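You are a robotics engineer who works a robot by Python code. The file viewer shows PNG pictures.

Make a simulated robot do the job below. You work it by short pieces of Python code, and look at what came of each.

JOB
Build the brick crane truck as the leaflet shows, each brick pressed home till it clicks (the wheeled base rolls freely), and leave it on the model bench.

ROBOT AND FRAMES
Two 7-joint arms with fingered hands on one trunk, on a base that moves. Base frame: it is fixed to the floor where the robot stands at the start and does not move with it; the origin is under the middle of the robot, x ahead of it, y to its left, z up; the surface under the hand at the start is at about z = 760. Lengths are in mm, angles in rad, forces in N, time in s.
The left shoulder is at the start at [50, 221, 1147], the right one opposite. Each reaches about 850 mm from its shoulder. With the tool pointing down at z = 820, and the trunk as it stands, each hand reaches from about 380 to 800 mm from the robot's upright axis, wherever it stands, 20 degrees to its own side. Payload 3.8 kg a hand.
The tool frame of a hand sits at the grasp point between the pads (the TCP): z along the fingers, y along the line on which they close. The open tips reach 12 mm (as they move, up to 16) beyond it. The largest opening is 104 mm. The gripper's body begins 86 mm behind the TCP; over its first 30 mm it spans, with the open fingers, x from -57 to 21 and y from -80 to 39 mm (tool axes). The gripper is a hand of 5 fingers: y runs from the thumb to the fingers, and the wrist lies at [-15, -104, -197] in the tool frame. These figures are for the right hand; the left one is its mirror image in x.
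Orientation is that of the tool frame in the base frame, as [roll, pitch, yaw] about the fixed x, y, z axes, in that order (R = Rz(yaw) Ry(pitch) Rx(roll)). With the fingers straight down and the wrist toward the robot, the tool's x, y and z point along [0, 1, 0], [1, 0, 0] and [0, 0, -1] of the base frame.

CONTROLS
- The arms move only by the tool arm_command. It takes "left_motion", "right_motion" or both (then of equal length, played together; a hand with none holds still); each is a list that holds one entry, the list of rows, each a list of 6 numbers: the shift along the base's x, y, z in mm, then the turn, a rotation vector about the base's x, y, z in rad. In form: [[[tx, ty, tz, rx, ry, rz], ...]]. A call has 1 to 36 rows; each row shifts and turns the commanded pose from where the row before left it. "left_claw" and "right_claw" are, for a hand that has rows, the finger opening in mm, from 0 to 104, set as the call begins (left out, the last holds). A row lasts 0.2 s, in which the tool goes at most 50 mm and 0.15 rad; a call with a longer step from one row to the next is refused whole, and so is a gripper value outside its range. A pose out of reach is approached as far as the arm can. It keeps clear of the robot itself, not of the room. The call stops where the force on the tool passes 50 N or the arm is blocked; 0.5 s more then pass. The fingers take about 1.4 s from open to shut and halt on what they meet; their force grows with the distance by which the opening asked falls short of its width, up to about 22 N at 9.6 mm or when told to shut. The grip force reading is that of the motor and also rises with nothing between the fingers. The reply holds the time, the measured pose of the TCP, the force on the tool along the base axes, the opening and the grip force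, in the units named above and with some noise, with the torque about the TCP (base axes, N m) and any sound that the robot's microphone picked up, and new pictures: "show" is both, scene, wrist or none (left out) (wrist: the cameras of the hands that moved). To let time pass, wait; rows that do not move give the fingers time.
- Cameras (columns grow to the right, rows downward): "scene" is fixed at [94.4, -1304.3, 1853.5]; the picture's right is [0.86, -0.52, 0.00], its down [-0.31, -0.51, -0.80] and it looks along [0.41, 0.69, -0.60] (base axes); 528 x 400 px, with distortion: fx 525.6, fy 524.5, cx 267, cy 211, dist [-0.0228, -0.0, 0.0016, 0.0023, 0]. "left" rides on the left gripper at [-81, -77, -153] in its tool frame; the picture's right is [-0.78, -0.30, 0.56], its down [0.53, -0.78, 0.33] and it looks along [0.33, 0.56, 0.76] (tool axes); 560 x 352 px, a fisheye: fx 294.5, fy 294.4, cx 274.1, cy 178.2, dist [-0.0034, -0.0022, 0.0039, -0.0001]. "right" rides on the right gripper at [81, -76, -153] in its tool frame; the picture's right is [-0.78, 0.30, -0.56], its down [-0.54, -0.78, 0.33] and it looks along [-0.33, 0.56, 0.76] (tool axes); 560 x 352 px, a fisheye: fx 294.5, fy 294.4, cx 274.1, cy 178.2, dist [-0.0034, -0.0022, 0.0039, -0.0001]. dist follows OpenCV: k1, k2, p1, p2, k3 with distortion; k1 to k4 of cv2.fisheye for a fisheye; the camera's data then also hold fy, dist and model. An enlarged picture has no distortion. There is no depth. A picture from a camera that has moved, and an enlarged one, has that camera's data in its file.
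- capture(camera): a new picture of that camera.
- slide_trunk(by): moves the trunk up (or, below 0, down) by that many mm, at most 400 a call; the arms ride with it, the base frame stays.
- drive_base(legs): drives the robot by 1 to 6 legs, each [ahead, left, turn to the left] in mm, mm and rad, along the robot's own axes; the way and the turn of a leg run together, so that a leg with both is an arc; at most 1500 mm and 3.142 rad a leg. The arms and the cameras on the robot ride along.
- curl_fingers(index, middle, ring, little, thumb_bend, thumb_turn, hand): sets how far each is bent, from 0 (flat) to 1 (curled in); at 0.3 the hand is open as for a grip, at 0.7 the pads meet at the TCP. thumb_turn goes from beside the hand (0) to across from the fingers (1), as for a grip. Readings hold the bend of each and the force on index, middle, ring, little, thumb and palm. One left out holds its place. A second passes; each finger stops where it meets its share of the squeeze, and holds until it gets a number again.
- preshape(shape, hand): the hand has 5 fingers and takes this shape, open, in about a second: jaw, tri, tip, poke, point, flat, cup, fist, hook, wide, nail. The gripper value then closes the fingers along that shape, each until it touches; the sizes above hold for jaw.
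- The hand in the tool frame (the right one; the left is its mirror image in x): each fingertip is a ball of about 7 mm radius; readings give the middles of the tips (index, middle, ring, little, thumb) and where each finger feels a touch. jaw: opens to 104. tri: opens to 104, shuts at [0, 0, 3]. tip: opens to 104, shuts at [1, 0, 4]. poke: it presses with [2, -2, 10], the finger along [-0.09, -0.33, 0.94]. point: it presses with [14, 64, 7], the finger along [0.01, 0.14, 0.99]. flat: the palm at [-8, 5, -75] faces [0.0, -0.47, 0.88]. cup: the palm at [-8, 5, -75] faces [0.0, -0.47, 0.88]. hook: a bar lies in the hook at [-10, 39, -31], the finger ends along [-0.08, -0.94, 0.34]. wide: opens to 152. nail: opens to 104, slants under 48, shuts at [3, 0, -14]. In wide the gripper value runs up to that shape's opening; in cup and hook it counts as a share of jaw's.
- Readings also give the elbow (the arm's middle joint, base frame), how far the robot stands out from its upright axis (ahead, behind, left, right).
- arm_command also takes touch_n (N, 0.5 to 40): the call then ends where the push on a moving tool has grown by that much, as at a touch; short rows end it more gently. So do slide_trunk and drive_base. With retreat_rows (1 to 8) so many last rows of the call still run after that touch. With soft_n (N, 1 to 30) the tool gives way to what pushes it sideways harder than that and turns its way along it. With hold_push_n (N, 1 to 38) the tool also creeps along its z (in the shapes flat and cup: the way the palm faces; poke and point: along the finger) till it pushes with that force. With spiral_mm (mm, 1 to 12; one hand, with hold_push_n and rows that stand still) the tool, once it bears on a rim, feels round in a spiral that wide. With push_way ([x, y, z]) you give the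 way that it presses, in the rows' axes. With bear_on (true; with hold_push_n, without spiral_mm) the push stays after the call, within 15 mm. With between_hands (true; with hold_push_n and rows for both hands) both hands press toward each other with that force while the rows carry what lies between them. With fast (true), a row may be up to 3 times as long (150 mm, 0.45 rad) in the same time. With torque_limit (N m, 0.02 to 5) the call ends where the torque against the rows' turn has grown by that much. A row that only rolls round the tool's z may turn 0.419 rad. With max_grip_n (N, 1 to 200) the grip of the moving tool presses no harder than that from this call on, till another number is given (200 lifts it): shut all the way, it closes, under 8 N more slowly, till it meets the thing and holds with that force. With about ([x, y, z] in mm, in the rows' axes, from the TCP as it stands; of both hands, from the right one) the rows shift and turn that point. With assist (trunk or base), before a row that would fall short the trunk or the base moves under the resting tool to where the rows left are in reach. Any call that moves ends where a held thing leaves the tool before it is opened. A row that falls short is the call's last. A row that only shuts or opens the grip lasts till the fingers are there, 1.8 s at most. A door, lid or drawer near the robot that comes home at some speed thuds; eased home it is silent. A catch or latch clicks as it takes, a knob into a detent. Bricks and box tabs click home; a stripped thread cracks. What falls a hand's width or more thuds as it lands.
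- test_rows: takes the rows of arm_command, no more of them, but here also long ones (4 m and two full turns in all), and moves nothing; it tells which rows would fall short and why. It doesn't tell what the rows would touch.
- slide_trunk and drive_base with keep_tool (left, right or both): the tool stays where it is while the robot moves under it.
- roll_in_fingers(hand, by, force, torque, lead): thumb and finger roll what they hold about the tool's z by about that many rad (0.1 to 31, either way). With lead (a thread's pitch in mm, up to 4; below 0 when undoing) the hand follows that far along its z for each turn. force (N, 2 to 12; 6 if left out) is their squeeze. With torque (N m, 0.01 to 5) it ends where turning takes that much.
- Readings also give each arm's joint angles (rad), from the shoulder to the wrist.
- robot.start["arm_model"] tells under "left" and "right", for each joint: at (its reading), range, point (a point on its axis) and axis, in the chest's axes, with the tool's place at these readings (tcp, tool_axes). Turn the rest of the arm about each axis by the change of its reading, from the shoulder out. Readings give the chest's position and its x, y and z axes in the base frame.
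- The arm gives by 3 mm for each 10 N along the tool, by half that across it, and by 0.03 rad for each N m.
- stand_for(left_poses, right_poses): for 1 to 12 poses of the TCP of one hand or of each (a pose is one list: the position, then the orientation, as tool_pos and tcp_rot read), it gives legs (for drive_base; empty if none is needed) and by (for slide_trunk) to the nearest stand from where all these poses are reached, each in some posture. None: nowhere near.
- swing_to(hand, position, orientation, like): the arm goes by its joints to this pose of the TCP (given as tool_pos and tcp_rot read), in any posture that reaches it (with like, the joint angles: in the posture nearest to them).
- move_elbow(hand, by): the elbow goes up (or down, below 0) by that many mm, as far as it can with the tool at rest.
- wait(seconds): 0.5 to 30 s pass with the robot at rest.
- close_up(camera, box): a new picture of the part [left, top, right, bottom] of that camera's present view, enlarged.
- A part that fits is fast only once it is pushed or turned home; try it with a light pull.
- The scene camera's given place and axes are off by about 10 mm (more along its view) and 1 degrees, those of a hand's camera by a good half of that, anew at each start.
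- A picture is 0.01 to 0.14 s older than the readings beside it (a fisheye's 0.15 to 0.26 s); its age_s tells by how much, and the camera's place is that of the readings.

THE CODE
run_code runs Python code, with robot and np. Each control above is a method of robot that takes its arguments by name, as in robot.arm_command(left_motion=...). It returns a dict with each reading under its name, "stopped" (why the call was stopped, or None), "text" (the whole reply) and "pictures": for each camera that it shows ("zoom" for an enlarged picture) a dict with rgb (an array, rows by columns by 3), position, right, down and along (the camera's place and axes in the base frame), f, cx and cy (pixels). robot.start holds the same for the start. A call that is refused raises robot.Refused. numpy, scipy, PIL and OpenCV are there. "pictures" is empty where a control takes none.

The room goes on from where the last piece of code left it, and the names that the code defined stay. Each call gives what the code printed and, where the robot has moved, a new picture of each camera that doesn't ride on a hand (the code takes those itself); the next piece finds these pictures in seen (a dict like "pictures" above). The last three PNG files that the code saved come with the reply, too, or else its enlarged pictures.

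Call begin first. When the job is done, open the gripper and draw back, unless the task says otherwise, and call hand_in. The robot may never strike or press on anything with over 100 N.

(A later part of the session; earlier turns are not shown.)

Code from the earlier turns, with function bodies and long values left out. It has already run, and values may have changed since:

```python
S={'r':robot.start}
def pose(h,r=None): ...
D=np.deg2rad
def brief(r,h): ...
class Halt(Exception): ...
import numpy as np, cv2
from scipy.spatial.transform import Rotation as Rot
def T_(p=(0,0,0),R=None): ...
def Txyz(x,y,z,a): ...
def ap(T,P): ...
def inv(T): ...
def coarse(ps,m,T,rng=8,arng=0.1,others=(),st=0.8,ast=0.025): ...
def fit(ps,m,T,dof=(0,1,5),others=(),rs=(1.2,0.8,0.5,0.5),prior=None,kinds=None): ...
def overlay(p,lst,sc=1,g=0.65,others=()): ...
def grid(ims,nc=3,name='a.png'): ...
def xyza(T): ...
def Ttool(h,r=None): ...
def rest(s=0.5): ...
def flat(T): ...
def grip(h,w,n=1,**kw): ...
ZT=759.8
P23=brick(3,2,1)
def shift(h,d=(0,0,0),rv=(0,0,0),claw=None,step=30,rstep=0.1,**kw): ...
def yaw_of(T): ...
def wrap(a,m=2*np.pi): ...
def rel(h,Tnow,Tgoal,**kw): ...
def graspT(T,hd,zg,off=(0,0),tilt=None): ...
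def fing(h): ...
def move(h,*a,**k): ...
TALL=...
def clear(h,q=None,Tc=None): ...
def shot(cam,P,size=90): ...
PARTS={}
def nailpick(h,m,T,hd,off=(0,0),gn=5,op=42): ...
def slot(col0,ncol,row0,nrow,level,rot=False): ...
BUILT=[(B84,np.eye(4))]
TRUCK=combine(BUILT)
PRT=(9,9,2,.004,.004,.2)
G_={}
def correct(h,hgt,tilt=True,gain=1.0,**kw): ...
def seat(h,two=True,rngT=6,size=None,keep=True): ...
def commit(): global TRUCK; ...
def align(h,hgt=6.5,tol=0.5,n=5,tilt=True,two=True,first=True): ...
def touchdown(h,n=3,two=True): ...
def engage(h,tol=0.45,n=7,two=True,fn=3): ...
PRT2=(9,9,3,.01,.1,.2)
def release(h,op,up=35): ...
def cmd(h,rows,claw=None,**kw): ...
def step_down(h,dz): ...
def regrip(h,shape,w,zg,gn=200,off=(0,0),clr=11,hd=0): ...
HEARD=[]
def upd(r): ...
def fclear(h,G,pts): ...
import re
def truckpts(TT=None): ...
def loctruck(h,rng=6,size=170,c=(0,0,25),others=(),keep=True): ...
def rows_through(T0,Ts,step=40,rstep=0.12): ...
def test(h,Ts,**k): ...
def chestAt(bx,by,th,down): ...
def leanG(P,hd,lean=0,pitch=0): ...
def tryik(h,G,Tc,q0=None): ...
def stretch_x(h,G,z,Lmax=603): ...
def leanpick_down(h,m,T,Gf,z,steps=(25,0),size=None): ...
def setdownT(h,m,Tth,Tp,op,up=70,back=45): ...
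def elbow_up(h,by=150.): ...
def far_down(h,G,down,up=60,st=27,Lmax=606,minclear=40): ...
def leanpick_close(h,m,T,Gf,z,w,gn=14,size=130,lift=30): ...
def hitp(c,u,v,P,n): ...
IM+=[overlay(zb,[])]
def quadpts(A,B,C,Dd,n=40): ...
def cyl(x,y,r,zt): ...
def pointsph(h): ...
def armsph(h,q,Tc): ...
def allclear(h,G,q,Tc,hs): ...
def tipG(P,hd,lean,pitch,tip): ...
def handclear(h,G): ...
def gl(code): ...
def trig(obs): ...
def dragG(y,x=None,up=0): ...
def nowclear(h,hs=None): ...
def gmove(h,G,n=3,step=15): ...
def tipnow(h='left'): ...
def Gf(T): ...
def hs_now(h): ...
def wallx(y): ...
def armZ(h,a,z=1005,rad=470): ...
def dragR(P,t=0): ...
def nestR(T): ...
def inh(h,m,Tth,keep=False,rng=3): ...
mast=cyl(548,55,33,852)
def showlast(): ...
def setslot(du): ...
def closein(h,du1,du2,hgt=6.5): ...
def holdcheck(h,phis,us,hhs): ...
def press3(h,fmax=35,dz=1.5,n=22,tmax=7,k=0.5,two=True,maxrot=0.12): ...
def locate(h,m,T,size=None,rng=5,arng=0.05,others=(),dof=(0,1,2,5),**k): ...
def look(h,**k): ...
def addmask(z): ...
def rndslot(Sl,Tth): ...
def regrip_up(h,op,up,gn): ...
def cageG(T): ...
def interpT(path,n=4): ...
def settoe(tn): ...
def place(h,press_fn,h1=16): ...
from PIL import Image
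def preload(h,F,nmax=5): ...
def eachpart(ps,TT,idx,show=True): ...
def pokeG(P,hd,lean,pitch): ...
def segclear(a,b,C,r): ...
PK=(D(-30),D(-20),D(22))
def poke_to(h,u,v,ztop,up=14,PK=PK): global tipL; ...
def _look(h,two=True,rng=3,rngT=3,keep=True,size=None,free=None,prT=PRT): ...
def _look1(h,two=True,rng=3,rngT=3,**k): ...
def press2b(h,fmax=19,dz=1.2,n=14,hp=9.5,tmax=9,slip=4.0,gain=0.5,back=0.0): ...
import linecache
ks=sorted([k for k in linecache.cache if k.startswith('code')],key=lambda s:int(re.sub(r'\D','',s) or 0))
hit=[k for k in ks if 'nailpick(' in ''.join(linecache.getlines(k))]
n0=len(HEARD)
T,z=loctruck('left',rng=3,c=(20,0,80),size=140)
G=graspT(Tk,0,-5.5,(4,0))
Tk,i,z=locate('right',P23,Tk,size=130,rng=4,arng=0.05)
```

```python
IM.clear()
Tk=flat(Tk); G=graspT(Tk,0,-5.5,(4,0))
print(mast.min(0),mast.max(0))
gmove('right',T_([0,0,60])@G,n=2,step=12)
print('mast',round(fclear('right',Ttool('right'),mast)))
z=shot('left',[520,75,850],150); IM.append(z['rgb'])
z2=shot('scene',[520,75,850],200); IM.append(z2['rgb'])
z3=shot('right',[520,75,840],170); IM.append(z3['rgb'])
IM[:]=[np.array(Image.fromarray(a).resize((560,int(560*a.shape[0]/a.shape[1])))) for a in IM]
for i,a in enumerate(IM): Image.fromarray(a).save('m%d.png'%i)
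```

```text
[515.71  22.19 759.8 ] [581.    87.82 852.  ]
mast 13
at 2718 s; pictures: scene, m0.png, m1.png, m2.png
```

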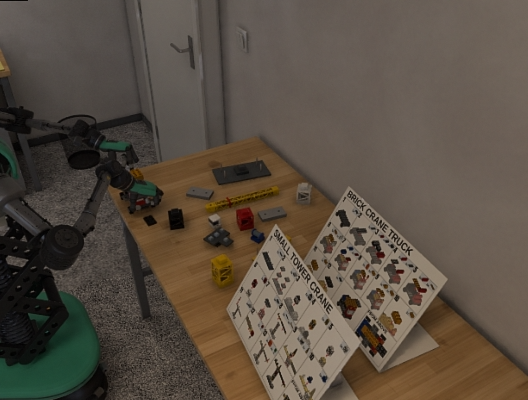

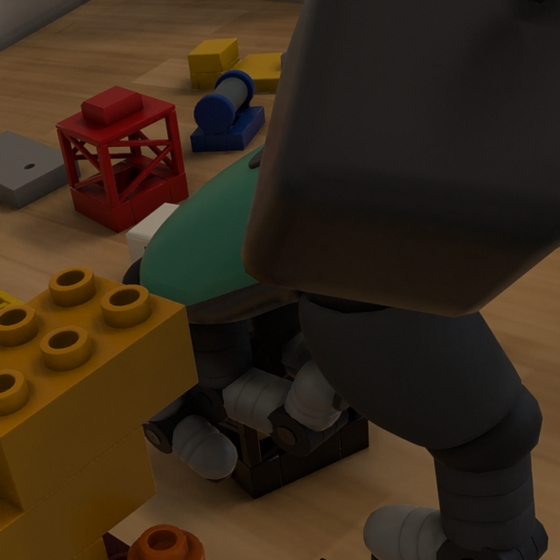

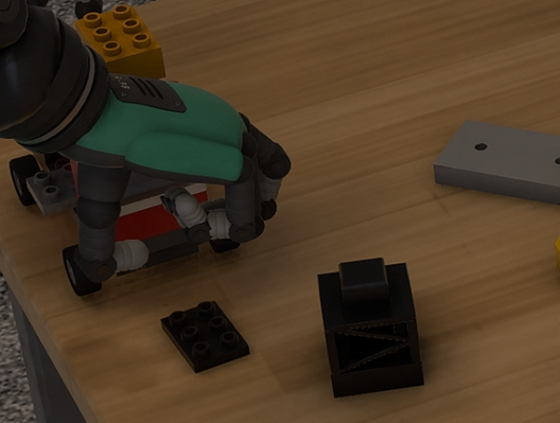

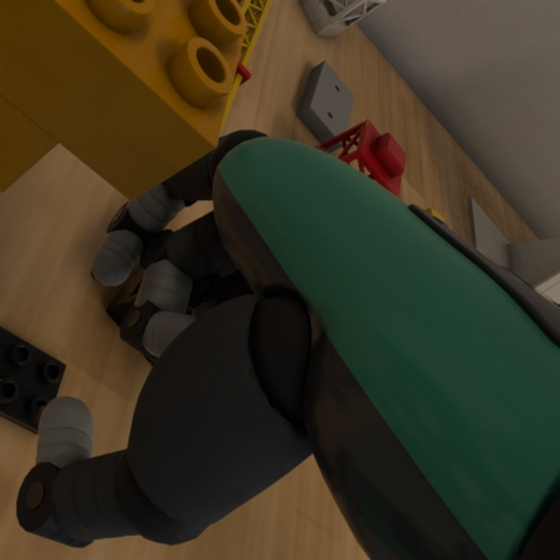

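```python
IM.clear()
Tth=nailpick('right',P23,Tk,0,off=(4,0)); print(np.rad2deg(Rot.from_matrix(Tth[:3,:3]).as_euler('xyz')),S['r']['left_mean force'])
Sl=slot(7,3,1,2,20)
Gt=G_['TT']@T_([0,0,16])@Sl@inv(Tth)
if abs(wrap(np.arctan2(Gt[1,1],Gt[0,1])))>np.pi/2: Sl=Sl@Txyz(0,0,0,np.pi); Gt=G_['TT']@T_([0,0,16])@Sl@inv(Tth)
print(xyza(Sl),xyza(Gt))
grid(IM,3)
```

```text
seen (470.65 110.94 758.92 | r0.00 p0.00 yaw -88.51) 140 223
seen (471.67 111.21 759.05 | r0.00 p0.00 yaw -88.63) 121 212
to go [  0.86  -1.37 -12.14]
off by [ 0.27  0.21 -4.66]
open 25.8 grip 5.8 ff [7.4, 0.1, 0.0, 0.0, 7.0, 0.0] tips [[3.5, 19.7, -13.7], [-9.2, -3.2, -56.8], [1.9, -22.2, -15.3]] F [-1.7, -0.6, 4.0] [[2.2, 14.6, -10.4], None, None, None, [0.5, -17.1, -10.0]]
open 25.5 grip 5.4 ff [5.3, 0.0, 0.0, 0.1, 5.1, 0.1] tips [[1.6, 20.3, -12.6], [-9.2, -3.2, -56.8], [1.9, -22.2, -15.3]] F [0.1, -0.1, 0.0] [[1.6, 15.1, -9.9], None, None, None, [0.2, -17.2, -9.1]]
held (470.89 112.29 780.57 | r0.06 p-4.95 yaw -88.56) | in tool [-2.66 -0.1  -4.87] 103 180 [0.206, 0.175, 0.283, 0.005, 0.007, 0.003]
[-179.7     4.98 -179.92] [0.65, -0.02, 1.75]
(71.78 0.00 133.37 | r0.00 p0.00 yaw 0.00) (471.16 173.75 929.95 | r-179.71 p-4.98 yaw 88.82)
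at 2731 s; pictures: scene, a.png
```

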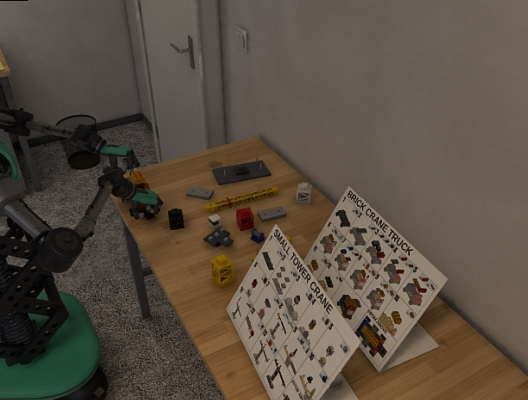

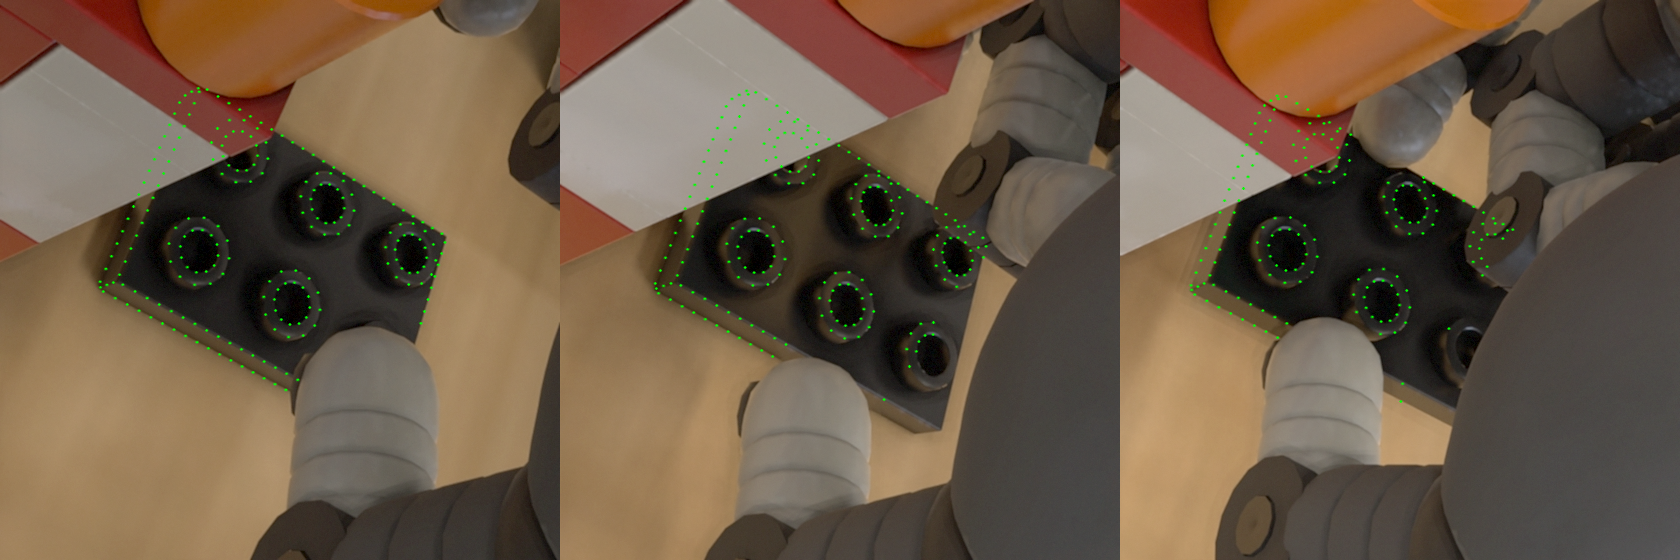

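```python
IM.clear(); n0=len(HEARD)
G_.update(m=P23,Tth=Tth,slot=Sl)
p,R=pose('right')
Ts=[T_([p[0],112,880],R),T_([p[0],118,930],Gt[:3,:3]),T_([Gt[0,3],140,936],Gt[:3,:3]),Gt]
print(test('right',Ts))
rows=rows_through(Ttool('right'),Ts,step=20,rstep=0.08); print(len(rows))
r=cmd('right',rows); rest(); print(r['stopped'],fing('right'),HEARD[n0:],S['r']['left_mean force'])
if S['r']['right_opening']<20: raise Halt('lost')
e=look('right',rng=4,rngT=4); print(G_['Tth'][:3,3]); grid(IM,2)
```

```text
(7, 'every row is in reach')
13
None open 25.3 grip 4.7 ff [5.3, 0.1, 0.0, 0.1, 5.2, 0.0] tips [[3.2, 19.7, -13.5], [-9.2, -3.2, -56.8], [1.9, -22.2, -15.3]] F [-0.5, 0.7, -0.1] [] [-0.66, 0.01, 1.16]
poor: err u,v,h [ 0.47  1.79 13.35] deg [ 0.02 -4.65  1.08] | truck (471.03 242.19 787.89 | r-0.39 p0.00 yaw -92.69) r0:212/1073 r1:143/180 l0:111/678 l1:35/176
poor: err u,v,h [-4.61  6.14 17.68] deg [-0.41 -4.47  0.69] | truck (466.70 237.28 783.68 | r-0.04 p-0.07 yaw -92.26) r0:308/1135 r1:146/181 l0:123/739 l1:38/168
Traceback (most recent call last):
  File "code277", line 9, in <module>
    e=look('right',rng=4,rngT=4); print(G_['Tth'][:3,3]); grid(IM,2)
  File "code219", line 7, in look
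    if G_['m'] is not RND: return _look1(h,**k)
                                  ~~~~~~^^^^^^^
  File "code269", line 15, in _look1
    grid(IM,2); G_.update(sv); raise Halt('poor fit')
                               ^^^^^^^^^^^^^^^^^^^^^^
Halt: poor fit
at 2736 s; pictures: scene, a.png
```

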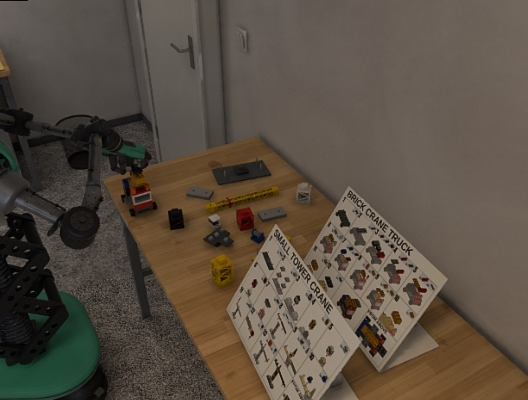

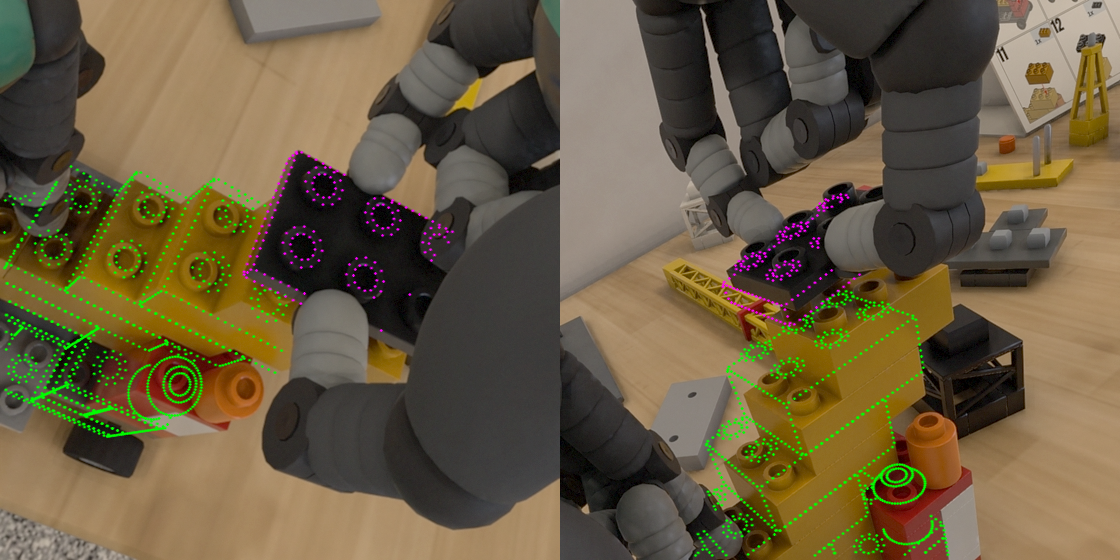

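```python
IM.clear()
print(S['r']['left_tool_pos'],S['r']['left_fingertips'][0],S['r']['left_finger forces'],S['r'].get('left_touch'))
best=None
z=shot('left',ap(G_['TT'],[45,0,80]),170)
for du in (12,16,20,24,28):
    T,_=coarse([z],TRUCK,G_['TT']@T_([du,0,0]),rng=3,arng=0.025); T,i=fit([z],TRUCK,T,dof=(0,1,2,5),rs=(1.5,1,0.7,0.5),prior=PRT)
    print(du,xyza(T),i['inl'],i['nvis'])
    if best is None or i['inl']>best[0]: best=(i['inl'],T)
T=best[1]; IM.append(overlay(z,[(TRUCK,T)])); G_['TT']=Txyz(T[0,3],T[1,3],785.6,yaw_of(T))
print('tip in truck',ap(inv(T)@z['Tt'],S['r']['left_fingertips'][0]))
e=look('right',rng=3,rngT=3); print(G_['Tth'][:3,3]); grid(IM,3)
```

```text
[469.7, 240.0, 870.8] [-1.6, 3.2, 4.3] [1.8, 0.1, 0.1, 0.0, 0.0, 0.0] [[-3.1, 4.0, 9.0], None, None, None, None]
12 (471.96 235.04 786.76 | r0.00 p0.00 yaw -91.24) 483 1829
16 (472.31 226.55 785.61 | r0.00 p0.00 yaw -91.34) 426 1836
20 (471.64 219.15 786.37 | r0.00 p0.00 yaw -91.26) 1163 1892
24 (471.64 219.16 786.38 | r0.00 p0.00 yaw -91.26) 1165 1891
28 (471.65 219.15 786.38 | r0.00 p0.00 yaw -91.27) 1169 1891
tip in truck [-15.56   0.55  82.23]
err u,v,h [-22.68  -1.02  16.5 ] deg [-0.04 -4.72 -0.45] | truck (471.15 219.60 785.13 | r-0.47 p0.15 yaw -91.26) r0:724/1097 r1:147/182 l0:547/769 l1:105/148
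[-2.83 -0.17 -4.76]
at 2737 s; pictures: scene, a.png
```

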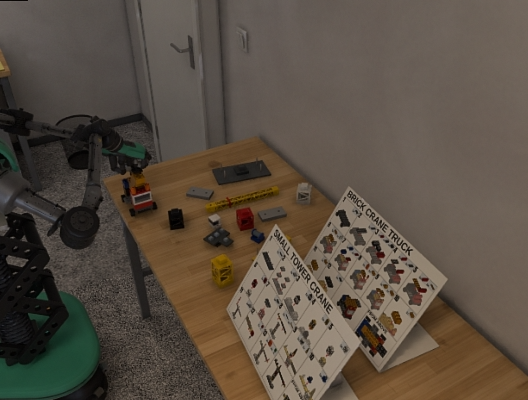

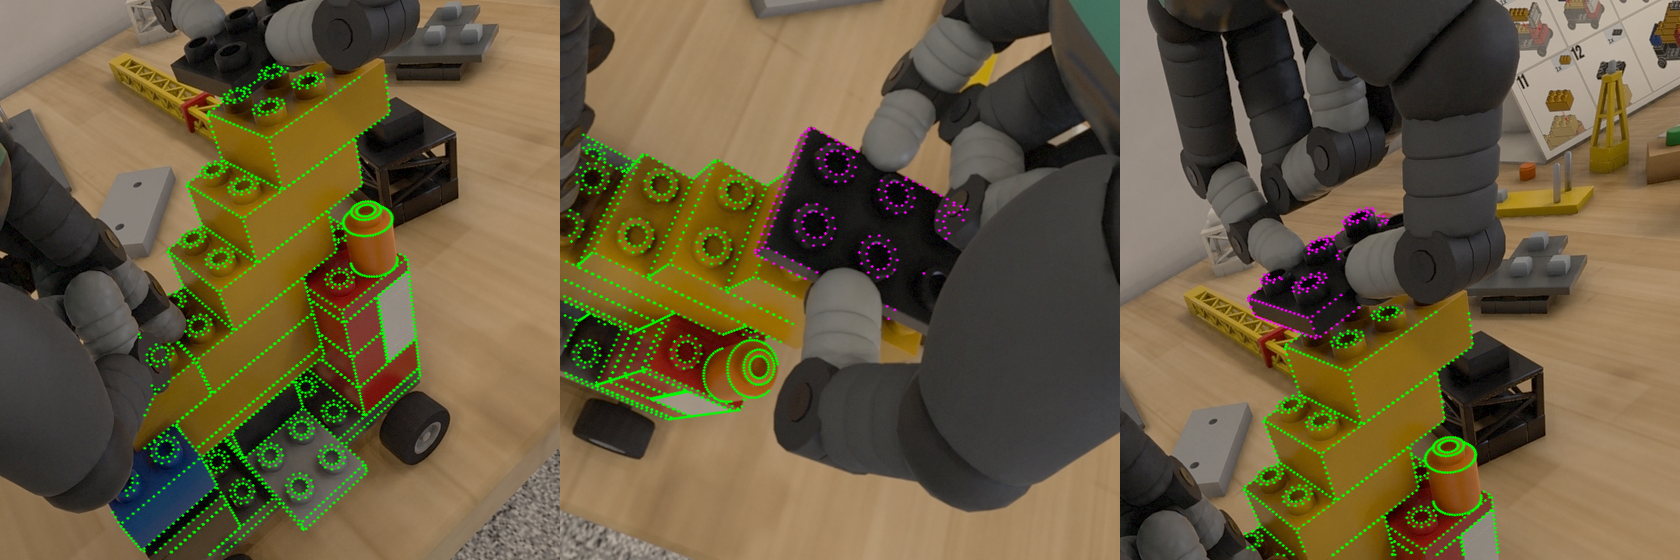

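```python
IM.clear(); n0=len(HEARD)
correct('right',12); e=look('right',rng=3,rngT=2,keep=False)
if S['r']['right_opening']<20: raise Halt('lost')
correct('right',7.5)
e=align('right',hgt=6,tol=0.45,first=False,n=4)
e=touchdown('right',n=1.5); ok=engage('right',fn=1.5); print(ok,G_['TTraw'][2,2],G_['Tth'][:3,3],HEARD[n0:],S['r']['left_mean force'])
IM.clear(); showlast()
```

```text
err u,v,h [ 1.04 -0.32 10.6 ] deg [ 1.92 -0.72 -0.89] | truck (471.17 220.21 785.24 | r-0.39 p0.09 yaw -91.29) r0:790/1213 r1:140/181 l0:538/754 l1:115/167
err u,v,h [-0.91  0.37  7.97] deg [0.34 0.02 0.05] | truck (471.55 220.34 784.00 | r-0.49 p0.02 yaw -91.36) r0:823/1256 r1:147/181 l0:540/739 l1:107/161
err u,v,h [-0.22  0.48  5.74] deg [-0.51 -0.37  0.4 ] | truck (470.64 219.86 785.29 | r-0.39 p0.00 yaw -91.31) r0:829/1257 r1:139/181 l0:545/733 l1:116/172
err u,v,h [0.79 0.67 6.51] deg [-0.13 -0.23  0.8 ] | truck (471.79 219.71 784.67 | r-0.15 p0.04 yaw -91.29) r0:798/1237 r1:138/178 l0:522/726 l1:104/165
err u,v,h [-0.34  0.1   5.76] deg [0.21 0.22 0.33] | truck (471.06 219.25 785.30 | r-0.19 p-0.04 yaw -91.34) r0:813/1241 r1:139/180 l0:527/724 l1:120/175
[right] t=2744.7 p=[471.8 151.3 919.2] rpy=[-3.111, -0.187, 1.542] F=[0.1, -0.8, 0.7] open=25.3 grip=4.9 STOP:stopped in row  None
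err u,v,h [ 0.12 -0.27  3.73] deg [-0.02  0.18 -0.17] | truck (470.95 219.35 785.82 | r-0.29 p0.05 yaw -91.25) r0:829/1252 r1:143/179 l0:531/728 l1:109/169
[-0.57, -0.07, 0.05]
True 0.9999864562684846 [-2.85 -0.53 -5.  ] [] [-0.6, 0.62, 0.32]
at 2745 s; pictures: scene, a.png
```

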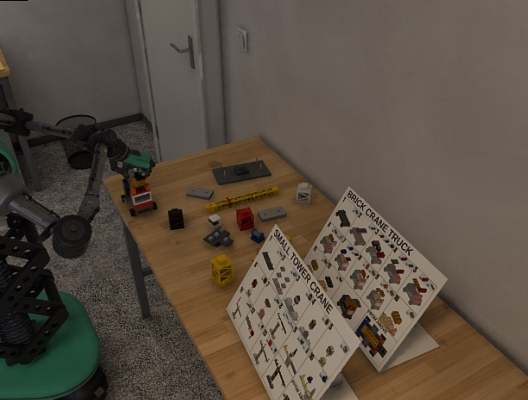

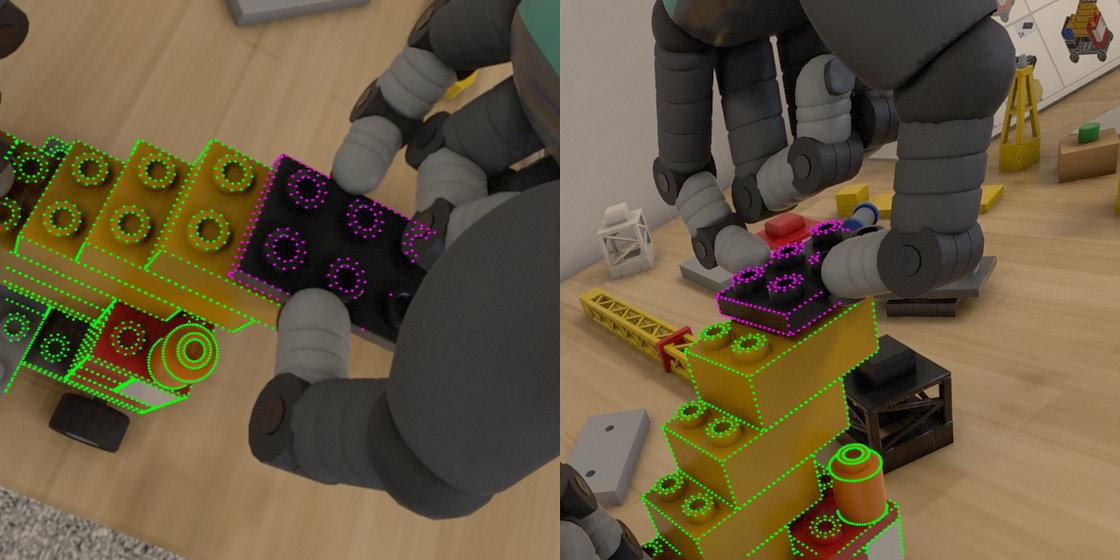

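```python
IM.clear(); n0=len(HEARD)
shift('left',[0,3,14],step=7); shift('left',[0,-3,16],step=10); rest()
TTk=G_['TT'].copy()
G=pokeG(ap(G_['TT'],[6,0,98.8+7+7]),*PK); r=rel('left',Ttool('left'),G,touch_n=2,step=10); print(r['stopped'])
poke_to('left',8.0,0,98.8,up=3)
tip=lambda h,z: ap(inv(G_['TT'])@z['Tt'],S['r'][h+'_fingertips'][0])
z=shot('right',ap(G_['TT'],[10,0,102]),60); IM.append(z['rgb'])
z=shot('left',ap(G_['TT'],[10,0,102]),60); IM.append(z['rgb'])
print(HEARD[n0:],fing('right'))
grid(IM,3)
```

```text
None
truck (471.52 218.63 785.11 | r0.00 p0.00 yaw -91.17) 1081 1790
  to go [ 3.92  0.93 -2.73]
truck (473.41 219.54 787.13 | r0.00 p0.00 yaw -91.22) 1148 1825
  to go [ 0.38  0.14 -0.32]
[] open 25.4 grip 5.1 ff [5.1, 0.0, 0.1, 0.0, 6.1, 0.0] tips [[2.4, 20.1, -12.2], [-9.2, -3.2, -56.8], [1.9, -22.3, -14.4]] F [-0.9, -0.3, 1.0]
at 2751 s; pictures: scene, a.png
```

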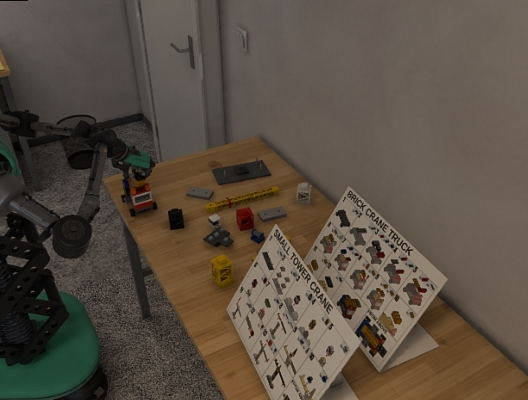

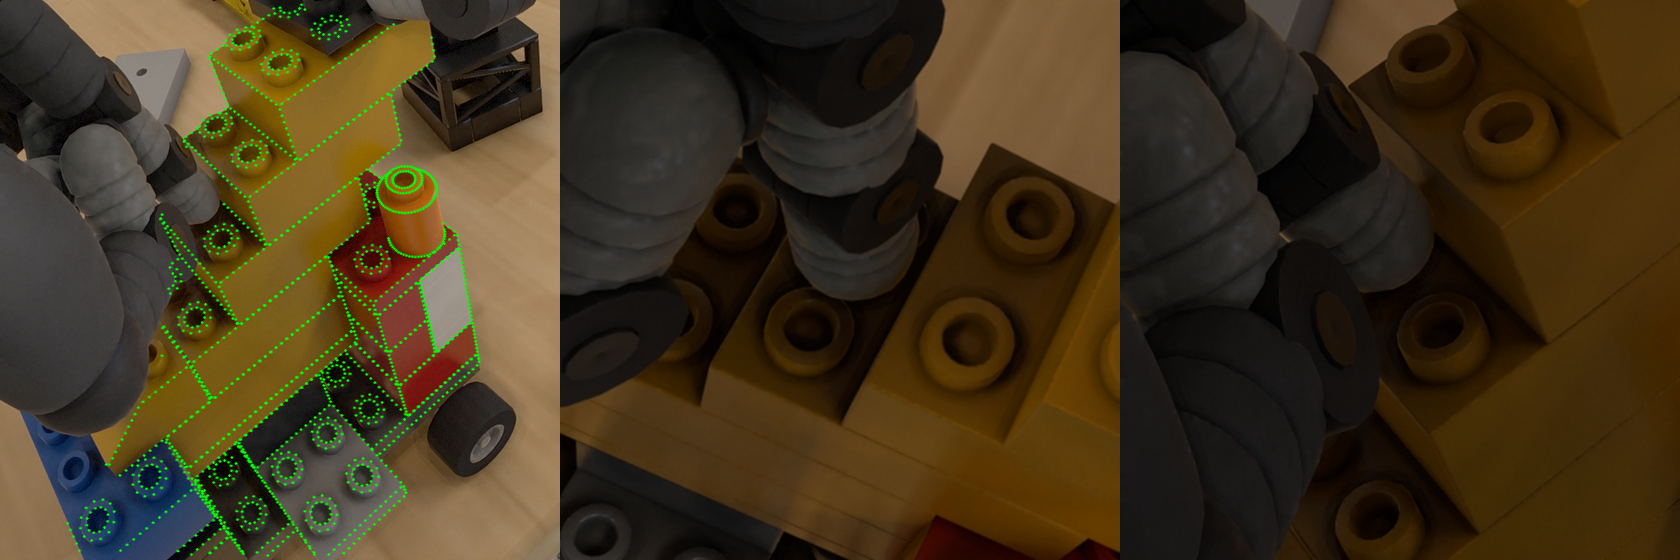

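```python
IM.clear(); n0=len(HEARD)
fw=G_['TT'][:3,0]
r=cmd('left',[list(fw*0.5+[0,0,-0.6])+[0,0,0]]*3+[[0,0,-0.8,0,0,0]]*8,touch_n=2); print(brief(r,'left')[:130])
r=cmd('left',[[0]*6]*6,hold_push_n=6,push_way=[0,0,-1],bear_on=True)
rest(); print(S['r']['left_mean force'],S['r']['right_mean force'],S['r']['left_tool_pos'],S['r'].get('left_touch'),HEARD[n0:])
T,z=loctruck('left',rng=3,c=(20,0,80),size=140,keep=False)
print('tip in truck',ap(inv(T)@z['Tt'],S['r']['left_fingertips'][0]))
z=shot('right',ap(G_['TT'],[10,0,102]),60); IM.append(z['rgb'])
e=look('right',rng=2,rngT=2)
grid(IM,3)
```

```text
[left] t=2752.5 p=[472.8 214.9 896.2] rpy=[2.752, 0.355, 1.052] F=[-0.6, 0.7, 1.6] open=0.3 grip=0.1 STOP:stopped in row 7 (left h
[-1.55, 0.81, 6.35] [-0.34, -0.34, 0.83] [472.5, 214.6, 895.9] [[3.3, 3.2, 9.7], None, None, None, None] []
truck (473.12 218.96 786.99 | r0.00 p0.00 yaw -91.22) 1135 1775
tip in truck [  6.91  -0.36 105.16]
err u,v,h [ 0.15 -0.26  3.9 ] deg [-1.36 -0.03 -0.21] | truck (472.47 220.22 785.24 | r-0.18 p0.12 yaw -91.24) r0:751/1161 r1:143/179 l0:563/816 l1:142/191
at 2756 s; pictures: scene, a.png
```

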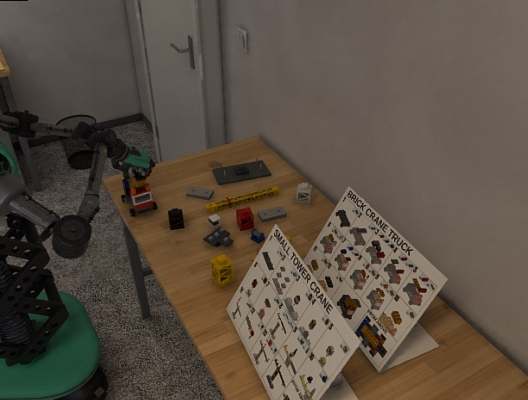

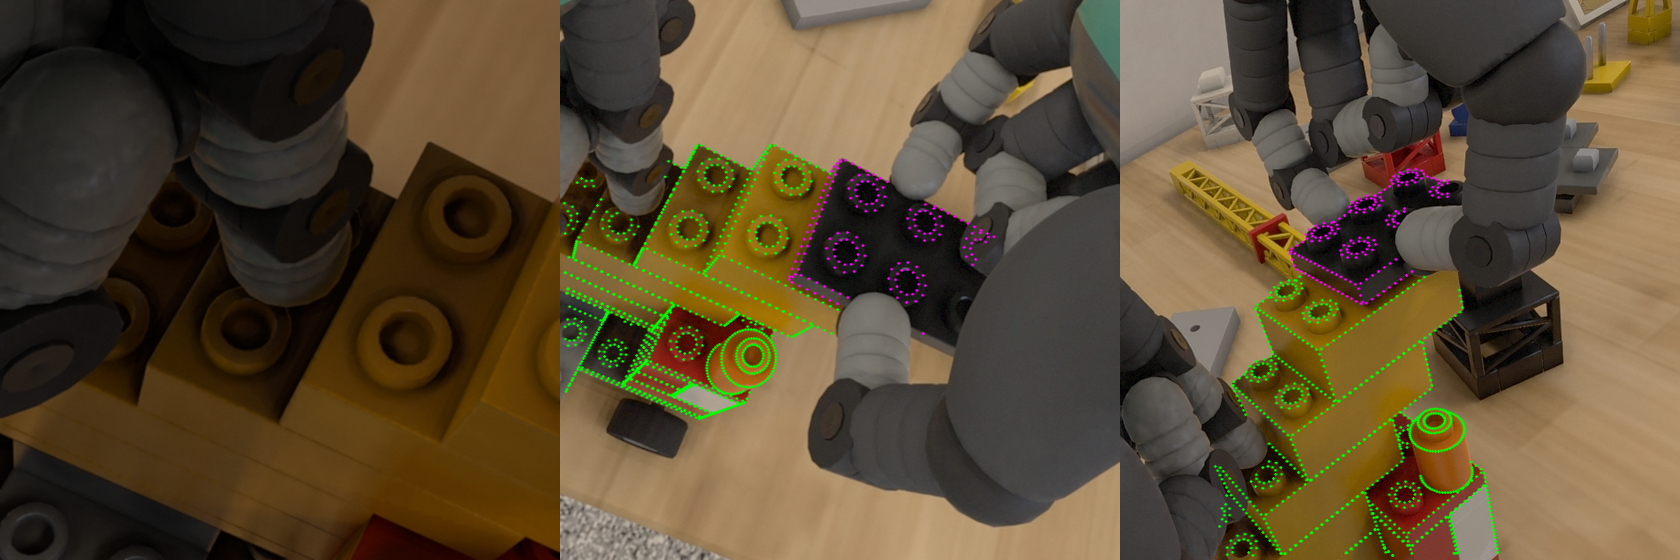

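```python
IM.clear(); n0=len(HEARD)
for k in range(4):
    r=step_down('right',0.9)
    if r['right_mean force'][2]>2.6 or len(HEARD)>n0: break
e=look('right',rng=0,rngT=2,keep=False); print(G_['Tth'][:3,3],S['r']['left_mean force'])
if max(abs(e[0]),abs(e[1]))<0.7 and e[2]<4.1:
    release('right',42,up=28); e=seat('right'); print(HEARD[n0:],S['r']['left_mean force'],S['r']['left_tool_pos'])
grid(IM,2) if IM else showlast()
```

```text
[471.9, 151.0, 918.3] [-0.42, -1.88, 1.73] [5.6, 0.1, 0.0, 0.0, 5.9, 0.1] [[2.4, 20.1, -12.2], [2.2, -22.1, -14.9]] None None
[470.1, 152.4, 917.5] [1.21, -1.1, 3.04] [6.4, 0.1, 0.0, 0.0, 6.1, 0.0] [[2.4, 20.1, -12.2], [2.2, -22.1, -14.9]] None None
err u,v,h [ 0.18 -0.24  3.57] deg [-0.87  0.23 -0.1 ] | truck (471.45 220.64 785.54 | r-0.18 p0.17 yaw -91.20) r0:733/1157 r1:138/176 l0:559/793 l1:141/196
[-3.66  0.29 -4.84] [-0.81, 0.99, 5.4]
seat u,v,h [ 0.19 -0.33  3.63] deg [-0.95  0.03 -0.23] | truck (471.23 220.32 784.84 | r-0.21 p0.12 yaw -91.18) r0:661/1074 r1:206/239 l0:473/703 l1:190/243
[] [0.25, -0.35, 6.27] [473.5, 213.8, 893.2]
at 2763 s; pictures: scene, a.png
```

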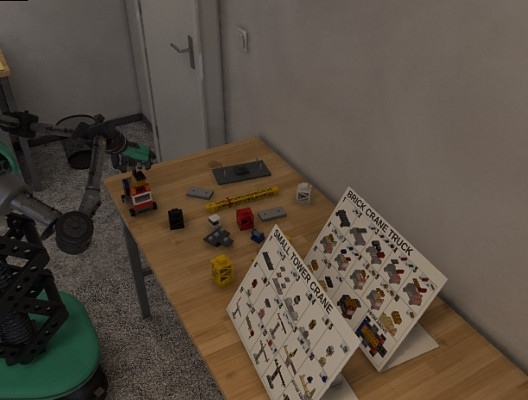

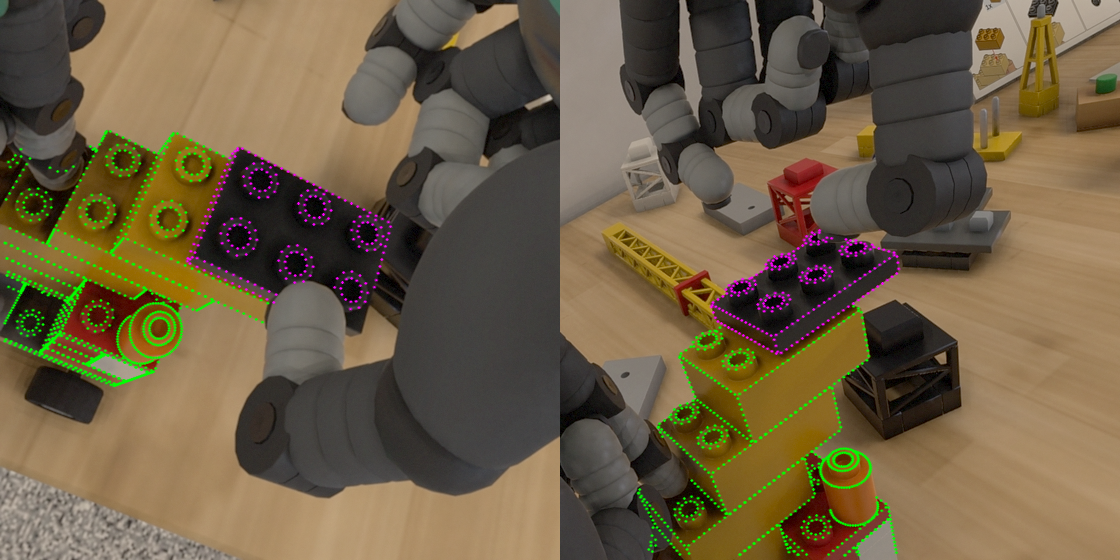

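```python
IM.clear(); n0=len(HEARD)
shift('right',[0,0,22],step=11)
upd(robot.preshape(shape='tri',hand='right')); grip('right',43)
Tpl=G_['TT']@T_([0,0,3.6])@G_['slot']; G=graspT(Tpl,0,15,(8,0))
gmove('right',T_([0,0,24])@G,n=3,step=12)
e=regrip('right','tri',32,15,gn=12,off=(8,0),clr=11)
print(S['r']['right_touch'],S['r']['right_mean force'],'| left',S['r']['left_mean force'],S['r']['left_tool_pos'],HEARD[n0:],G_['Tth'][:3,3])
z=shot('left',ap(G_['TT'],[10,0,102]),60); print('tip in truck',ap(inv(G_['TTraw'])@T_(G_['ps'][1]['dp'])@z['Tt'],S['r']['left_fingertips'][0]))
IM.clear()
for p in G_['ps']: IM.append(overlay(p,[(TRUCK,G_['TTraw']),(G_['m'],G_['TH'])]))
z=shot('right',ap(G_['TT'],[10,0,102]),60); IM.append(z['rgb'])
grid(IM,3)
```

```text
seat u,v,h [ 0.24 -0.22  3.67] deg [-0.79 -0.35 -0.21] | truck (470.29 220.11 785.61 | r-0.22 p0.18 yaw -91.26) r0:593/892 r1:209/246 l0:477/692 l1:155/207
  off by [  1.54  -1.11 -23.88]
seat u,v,h [ 0.28 -0.16  3.58] deg [-0.74 -0.31 -0.17] | truck (471.32 220.09 785.55 | r-0.21 p0.17 yaw -91.18) r0:603/900 r1:204/249 l0:483/692 l1:128/157
  off by [  0.06  -0.23 -11.65]
seat u,v,h [ 0.29 -0.21  3.63] deg [-0.85 -0.32 -0.26] | truck (471.30 219.97 786.57 | r-0.12 p0.19 yaw -91.24) r0:575/825 r1:203/241 l0:481/684 l1:123/152
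  off by [ 1.8  -0.5  -0.35]
open 21.1 grip 5.3 ff [2.4, 2.8, 0.1, 0.0, 3.0, 0.0] tips [[9.3, 16.3, 3.9], [-9.3, 18.3, 4.6], [0.2, -15.7, 1.6]] F [2.1, -1.5, 2.6]
err u,v,h [ 0.34 -0.18  3.45] deg [ 0.59 -0.39 -0.14] | truck (471.30 219.39 785.84 | r-0.04 p0.20 yaw -91.30) r0:654/979 r1:128/154 l0:554/802 l1:100/131
[[7.8, 10.9, 7.1], [-7.0, 15.6, 9.9], None, None, [0.9, -13.6, 8.0]] [2.89, -0.65, 2.85] | left [-0.77, 0.46, 6.6] [472.6, 214.4, 893.1] [] [-8.98  0.1  17.11]
tip in truck [  9.15   2.12 105.69]
at 2776 s; pictures: scene, a.png
```

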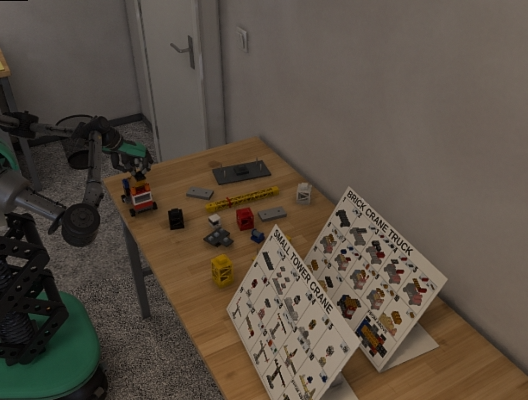

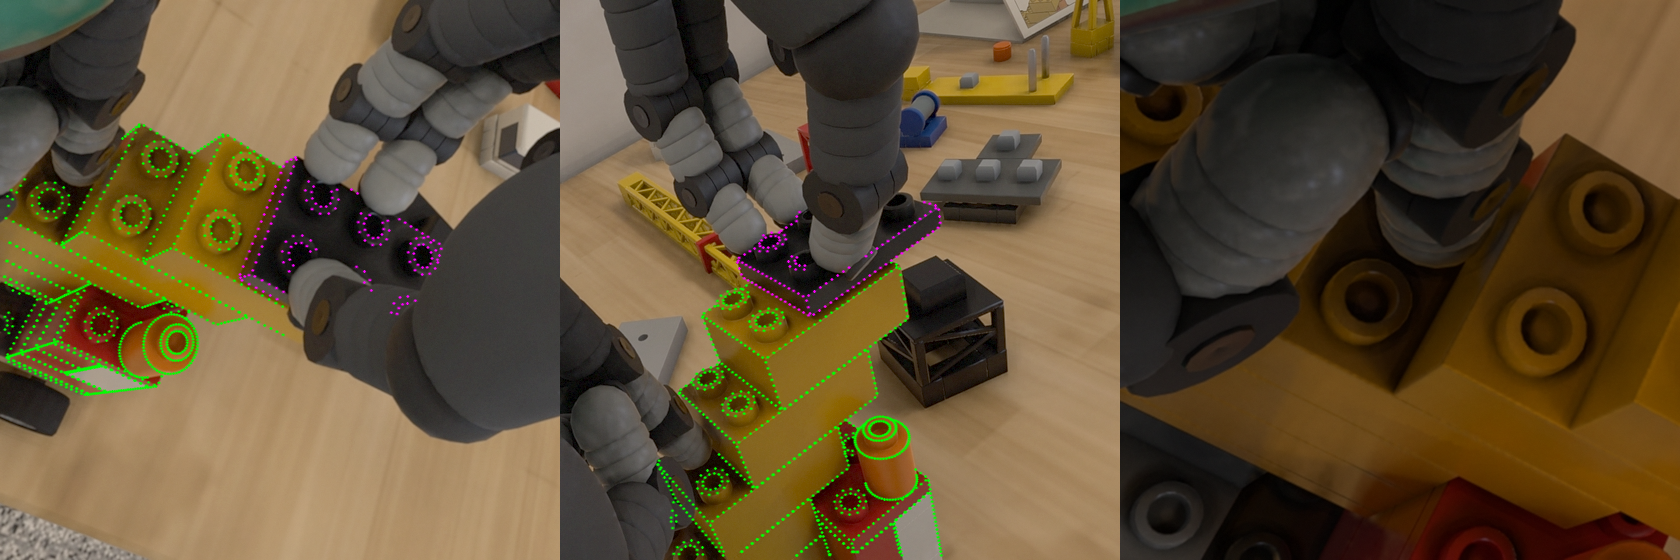

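```python
IM.clear(); n0=len(HEARD)
r=cmd('left',[[0]*6]*7,hold_push_n=13,push_way=[0,0,-1],bear_on=True)
rest(); print('R',S['r']['right_mean force'],'L',S['r']['left_mean force'],S['r']['left_tool_pos'],fing('right'),HEARD[n0:])
def press4(n=6,dz=1.1,fmax=13.5,slope=0.33):
    n0=len(HEARD); h='right'
    for j in range(n):
        F=np.array(S['r']['right_mean force']); e=G_['e']
        d=np.array([np.clip(0.3*F[0],-0.9,0.9),np.clip(0.45*(F[1]+min(4,slope*(F[2]+1.5))),-0.9,0.9),-dz if F[2]<fmax and abs(F[0])<2.6 else 0])
        r=cmd(h,[list(d/2)+[0,0,0]]*2+[[0]*6]*2)
        print(np.round(d,1),r['right_tool_pos'],r.get('right_mean force'),r['right_finger forces'],'| L',r['left_wrist_force'],r['left_tool_pos'][2],r.get('heard'),r['stopped'])
        if len(HEARD)>n0 or r['stopped']: return HEARD[n0:]
        e=look(h,rng=0,rngT=2,keep=False,prT=PRT2)
        if len(HEARD)>n0: return HEARD[n0:]
        if abs(e[3])>6 or abs(e[4])>6 or G_['TTraw'][2,2]<np.cos(D(2)) or max(abs(e[0]),abs(e[1]))>1.2 or S['r']['left_mean force'][2]<9: return False
    return None
print(press4(4)); print(fing('right'),S['r']['right_touch'],G_['Tth'][:3,3])
showlast()
```

```text
R [3.45, -1.17, 3.63] L [-1.92, 0.96, 12.86] [472.4, 214.1, 892.9] open 18.6 grip 5.2 ff [2.4, 3.3, 0.0, 0.1, 3.3, 0.0] tips [[8.2, 15.4, 4.4], [-8.8, 17.1, 3.6], [0.2, -15.2, 3.2]] F [3.8, -1.2, 4.6] []
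[0.9 0.2 0. ] [472.7, 155.2, 940.1] [0.6, -1.24, 5.59] [2.2, 2.9, 0.0, 0.0, 5.6, 0.0] | L [-2.3, 1.6, 12.0] 892.8 None None
err u,v,h [ 0.31 -0.31  3.48] deg [ 1.84 -1.18 -0.25] | truck (472.63 219.66 785.04 | r0.00 p0.21 yaw -91.51) r0:637/981 r1:115/147 l0:537/795 l1:104/135
[ 0.1  0.5 -1.1] [472.0, 157.9, 939.4] [0.47, -2.42, 5.85] [1.9, 2.8, 0.1, 0.0, 5.4, 0.0] | L [-2.0, 1.8, 13.1] 892.8 None None
err u,v,h [ 0.31 -0.29  3.47] deg [ 2.19 -1.5  -0.29] | truck (471.66 220.53 784.26 | r-0.10 p0.23 yaw -91.51) r0:635/963 r1:117/147 l0:559/827 l1:103/129
[ 0.1 -0.2 -1.1] [472.5, 156.8, 938.9] [0.45, -1.51, 6.86] [2.0, 3.2, 0.0, 0.0, 6.2, 0.0] | L [-1.7, 1.7, 11.4] 892.8 None None
err u,v,h [ 0.38 -0.19  3.26] deg [ 2.27 -1.53 -0.22] | truck (472.06 219.58 784.73 | r-0.10 p0.31 yaw -91.54) r0:653/984 r1:120/146 l0:540/832 l1:107/131
[ 0.2  0.5 -1.1] [472.7, 157.1, 938.5] [1.04, -2.13, 8.76] [2.1, 4.5, 0.0, 0.1, 6.5, 0.1] | L [-1.5, 3.1, 12.6] 892.8 None None
err u,v,h [ 0.37 -0.22  3.19] deg [ 2.66 -2.33 -0.37] | truck (473.42 220.53 784.82 | r0.06 p0.37 yaw -91.52) r0:665/964 r1:128/151 l0:520/824 l1:101/131
None
open 18.5 grip 5.3 ff [2.1, 4.7, 0.0, 0.1, 6.5, 0.1] tips [[9.7, 15.8, 4.1], [-9.4, 16.1, 2.7], [0.1, -16.4, 2.5]] F [1.1, -2.7, 8.5] [[8.7, 10.9, 7.2], [-7.7, 13.2, 10.0], None, None, [-0.5, -15.2, 9.0]] [-9.64 -1.36 17.45]
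at 2784 s; pictures: scene, a.png
```

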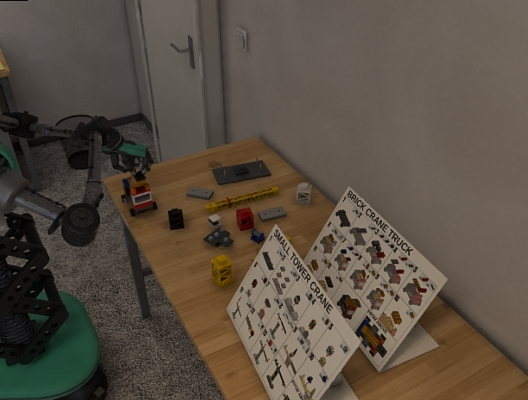

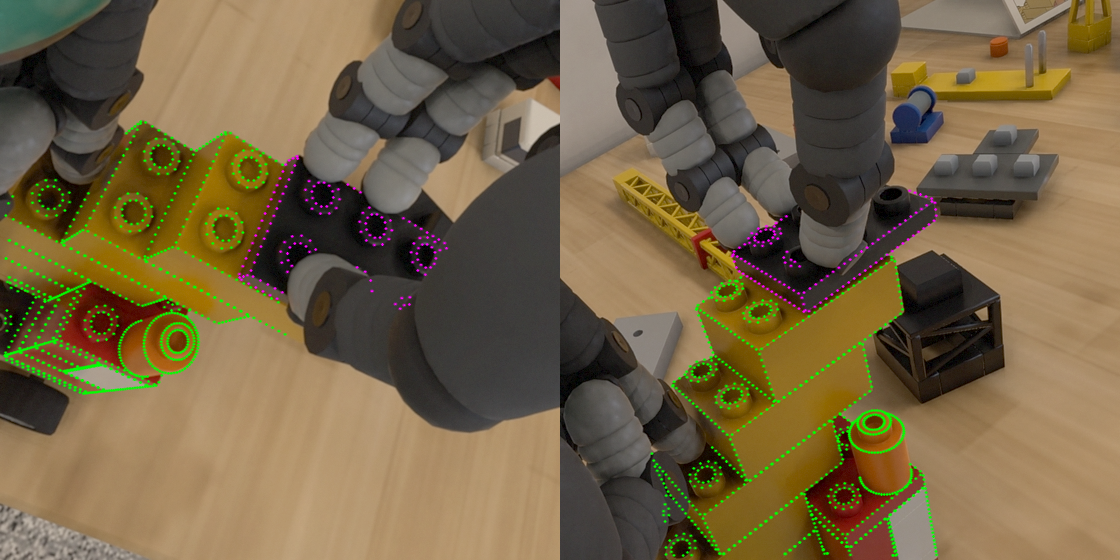

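```python
IM.clear(); n0=len(HEARD)
TOT=np.zeros(3)
def press4(n=6,dz=1.0,fmax=13.5,slope=0.33,k=0.6):
    global TOT
    n0=len(HEARD); h='right'
    for j in range(n):
        F=np.array(S['r']['right_mean force']); e=G_['e']; R=G_['TTraw'][:3,:3]
        rv=-k*R@np.deg2rad([e[3],e[4],0]); nr=np.linalg.norm(rv)
        if nr>0.025: rv*=0.025/nr
        if np.linalg.norm(TOT+rv)>0.16: rv*=0
        TOT+=rv
        d=np.array([np.clip(0.3*F[0],-0.9,0.9),np.clip(0.45*(F[1]+min(4,slope*(F[2]+1.0))),-0.9,0.9),-dz if F[2]<fmax and abs(F[0])<2.6 else 0])
        d+=np.cross(rv,[0,0,8.])
        r=cmd(h,[list(d/2)+list(rv/2)]*2+[[0]*6]*2)
        print(np.round(d,1),np.round(TOT,3),r['right_tool_pos'],r.get('right_mean force'),r['right_finger forces'],'| L',r['left_wrist_force'],r['left_tool_pos'][2],r.get('heard'),r['stopped'])
        if len(HEARD)>n0 or r['stopped']: return HEARD[n0:]
        e=look(h,rng=0,rngT=2,keep=False,prT=PRT2)
        if len(HEARD)>n0: return HEARD[n0:]
        if abs(e[3])>6.5 or abs(e[4])>6.5 or G_['TTraw'][2,2]<np.cos(D(2)) or max(abs(e[0]),abs(e[1]))>1.2 or S['r']['left_mean force'][2]<9: return False
    return None
print(press4(6)); print(fing('right'),S['r']['right_touch'],G_['Tth'][:3,3])
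e=look('right',rng=0,rngT=2,keep=False,prT=PRT2); print(HEARD[n0:])
showlast()
```

```text
[ 0.4  0.4 -1. ] [0.02 0.02 0.  ] [473.1, 156.6, 938.9] [0.34, -2.29, 8.38] [1.7, 4.5, 0.1, 0.0, 6.6, 0.0] | L [-0.9, 1.8, 10.2] 892.8 None None
err u,v,h [ 0.36 -0.05  2.92] deg [ 2.8  -2.34 -0.14] | truck (472.25 220.14 783.99 | r-0.15 p0.45 yaw -91.52) r0:645/988 r1:113/139 l0:531/805 l1:103/134
[ 0.1  0.2 -1. ] [0.03 0.04 0.  ] [473.6, 157.8, 938.1] [0.13, -2.58, 9.23] [1.8, 5.5, 0.0, 0.1, 4.9, 0.0] | L [-1.6, 2.9, 14.2] 892.4 None None
err u,v,h [ 0.28 -0.18  2.46] deg [ 2.33 -2.76 -0.16] | truck (472.20 222.16 784.81 | r-0.22 p0.53 yaw -91.48) r0:619/1003 r1:119/149 l0:528/817 l1:95/129
[ 0.4  0.2 -1. ] [0.05 0.05 0.  ] [474.3, 156.8, 937.3] [0.85, -2.1, 10.27] [1.8, 4.7, 0.1, 0.0, 6.5, 0.0] | L [-1.7, 1.5, 14.1] 892.4 None None
err u,v,h [ 0.32 -0.13  1.31] deg [ 1.61 -2.07 -0.14] | truck (472.49 220.94 785.08 | r-0.28 p0.58 yaw -91.52) r0:647/1060 r1:117/145 l0:523/816 l1:98/135
  NOTE ['heard: click']
[ 0.2  0.6 -1. ] [0.07 0.07 0.  ] [474.4, 157.3, 935.5] [0.06, -2.52, 10.83] [2.4, 4.9, 0.1, 0.0, 6.9, 0.0] | L [-0.9, 2.5, 12.4] 892.4 click None
[(2789.1, 'click')]
open 18.2 grip 4.5 ff [2.4, 4.9, 0.1, 0.0, 6.9, 0.0] tips [[8.5, 13.3, 4.1], [-9.4, 16.1, 2.7], [-0.6, -17.2, 3.0]] F [0.2, -2.3, 9.9] [[8.3, 11.0, 8.4], [-8.2, 11.7, 9.4], None, None, [-1.6, -15.1, 8.8]] [-11.1   -1.5   16.98]
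err u,v,h [ 0.24 -0.22  0.37] deg [ 0.41 -0.45 -0.29] | truck (471.76 221.71 785.07 | r-0.24 p0.76 yaw -91.46) r0:637/1052 r1:107/133 l0:526/805 l1:100/122
[(2789.1, 'click')]
at 2790 s; pictures: scene, a.png
```

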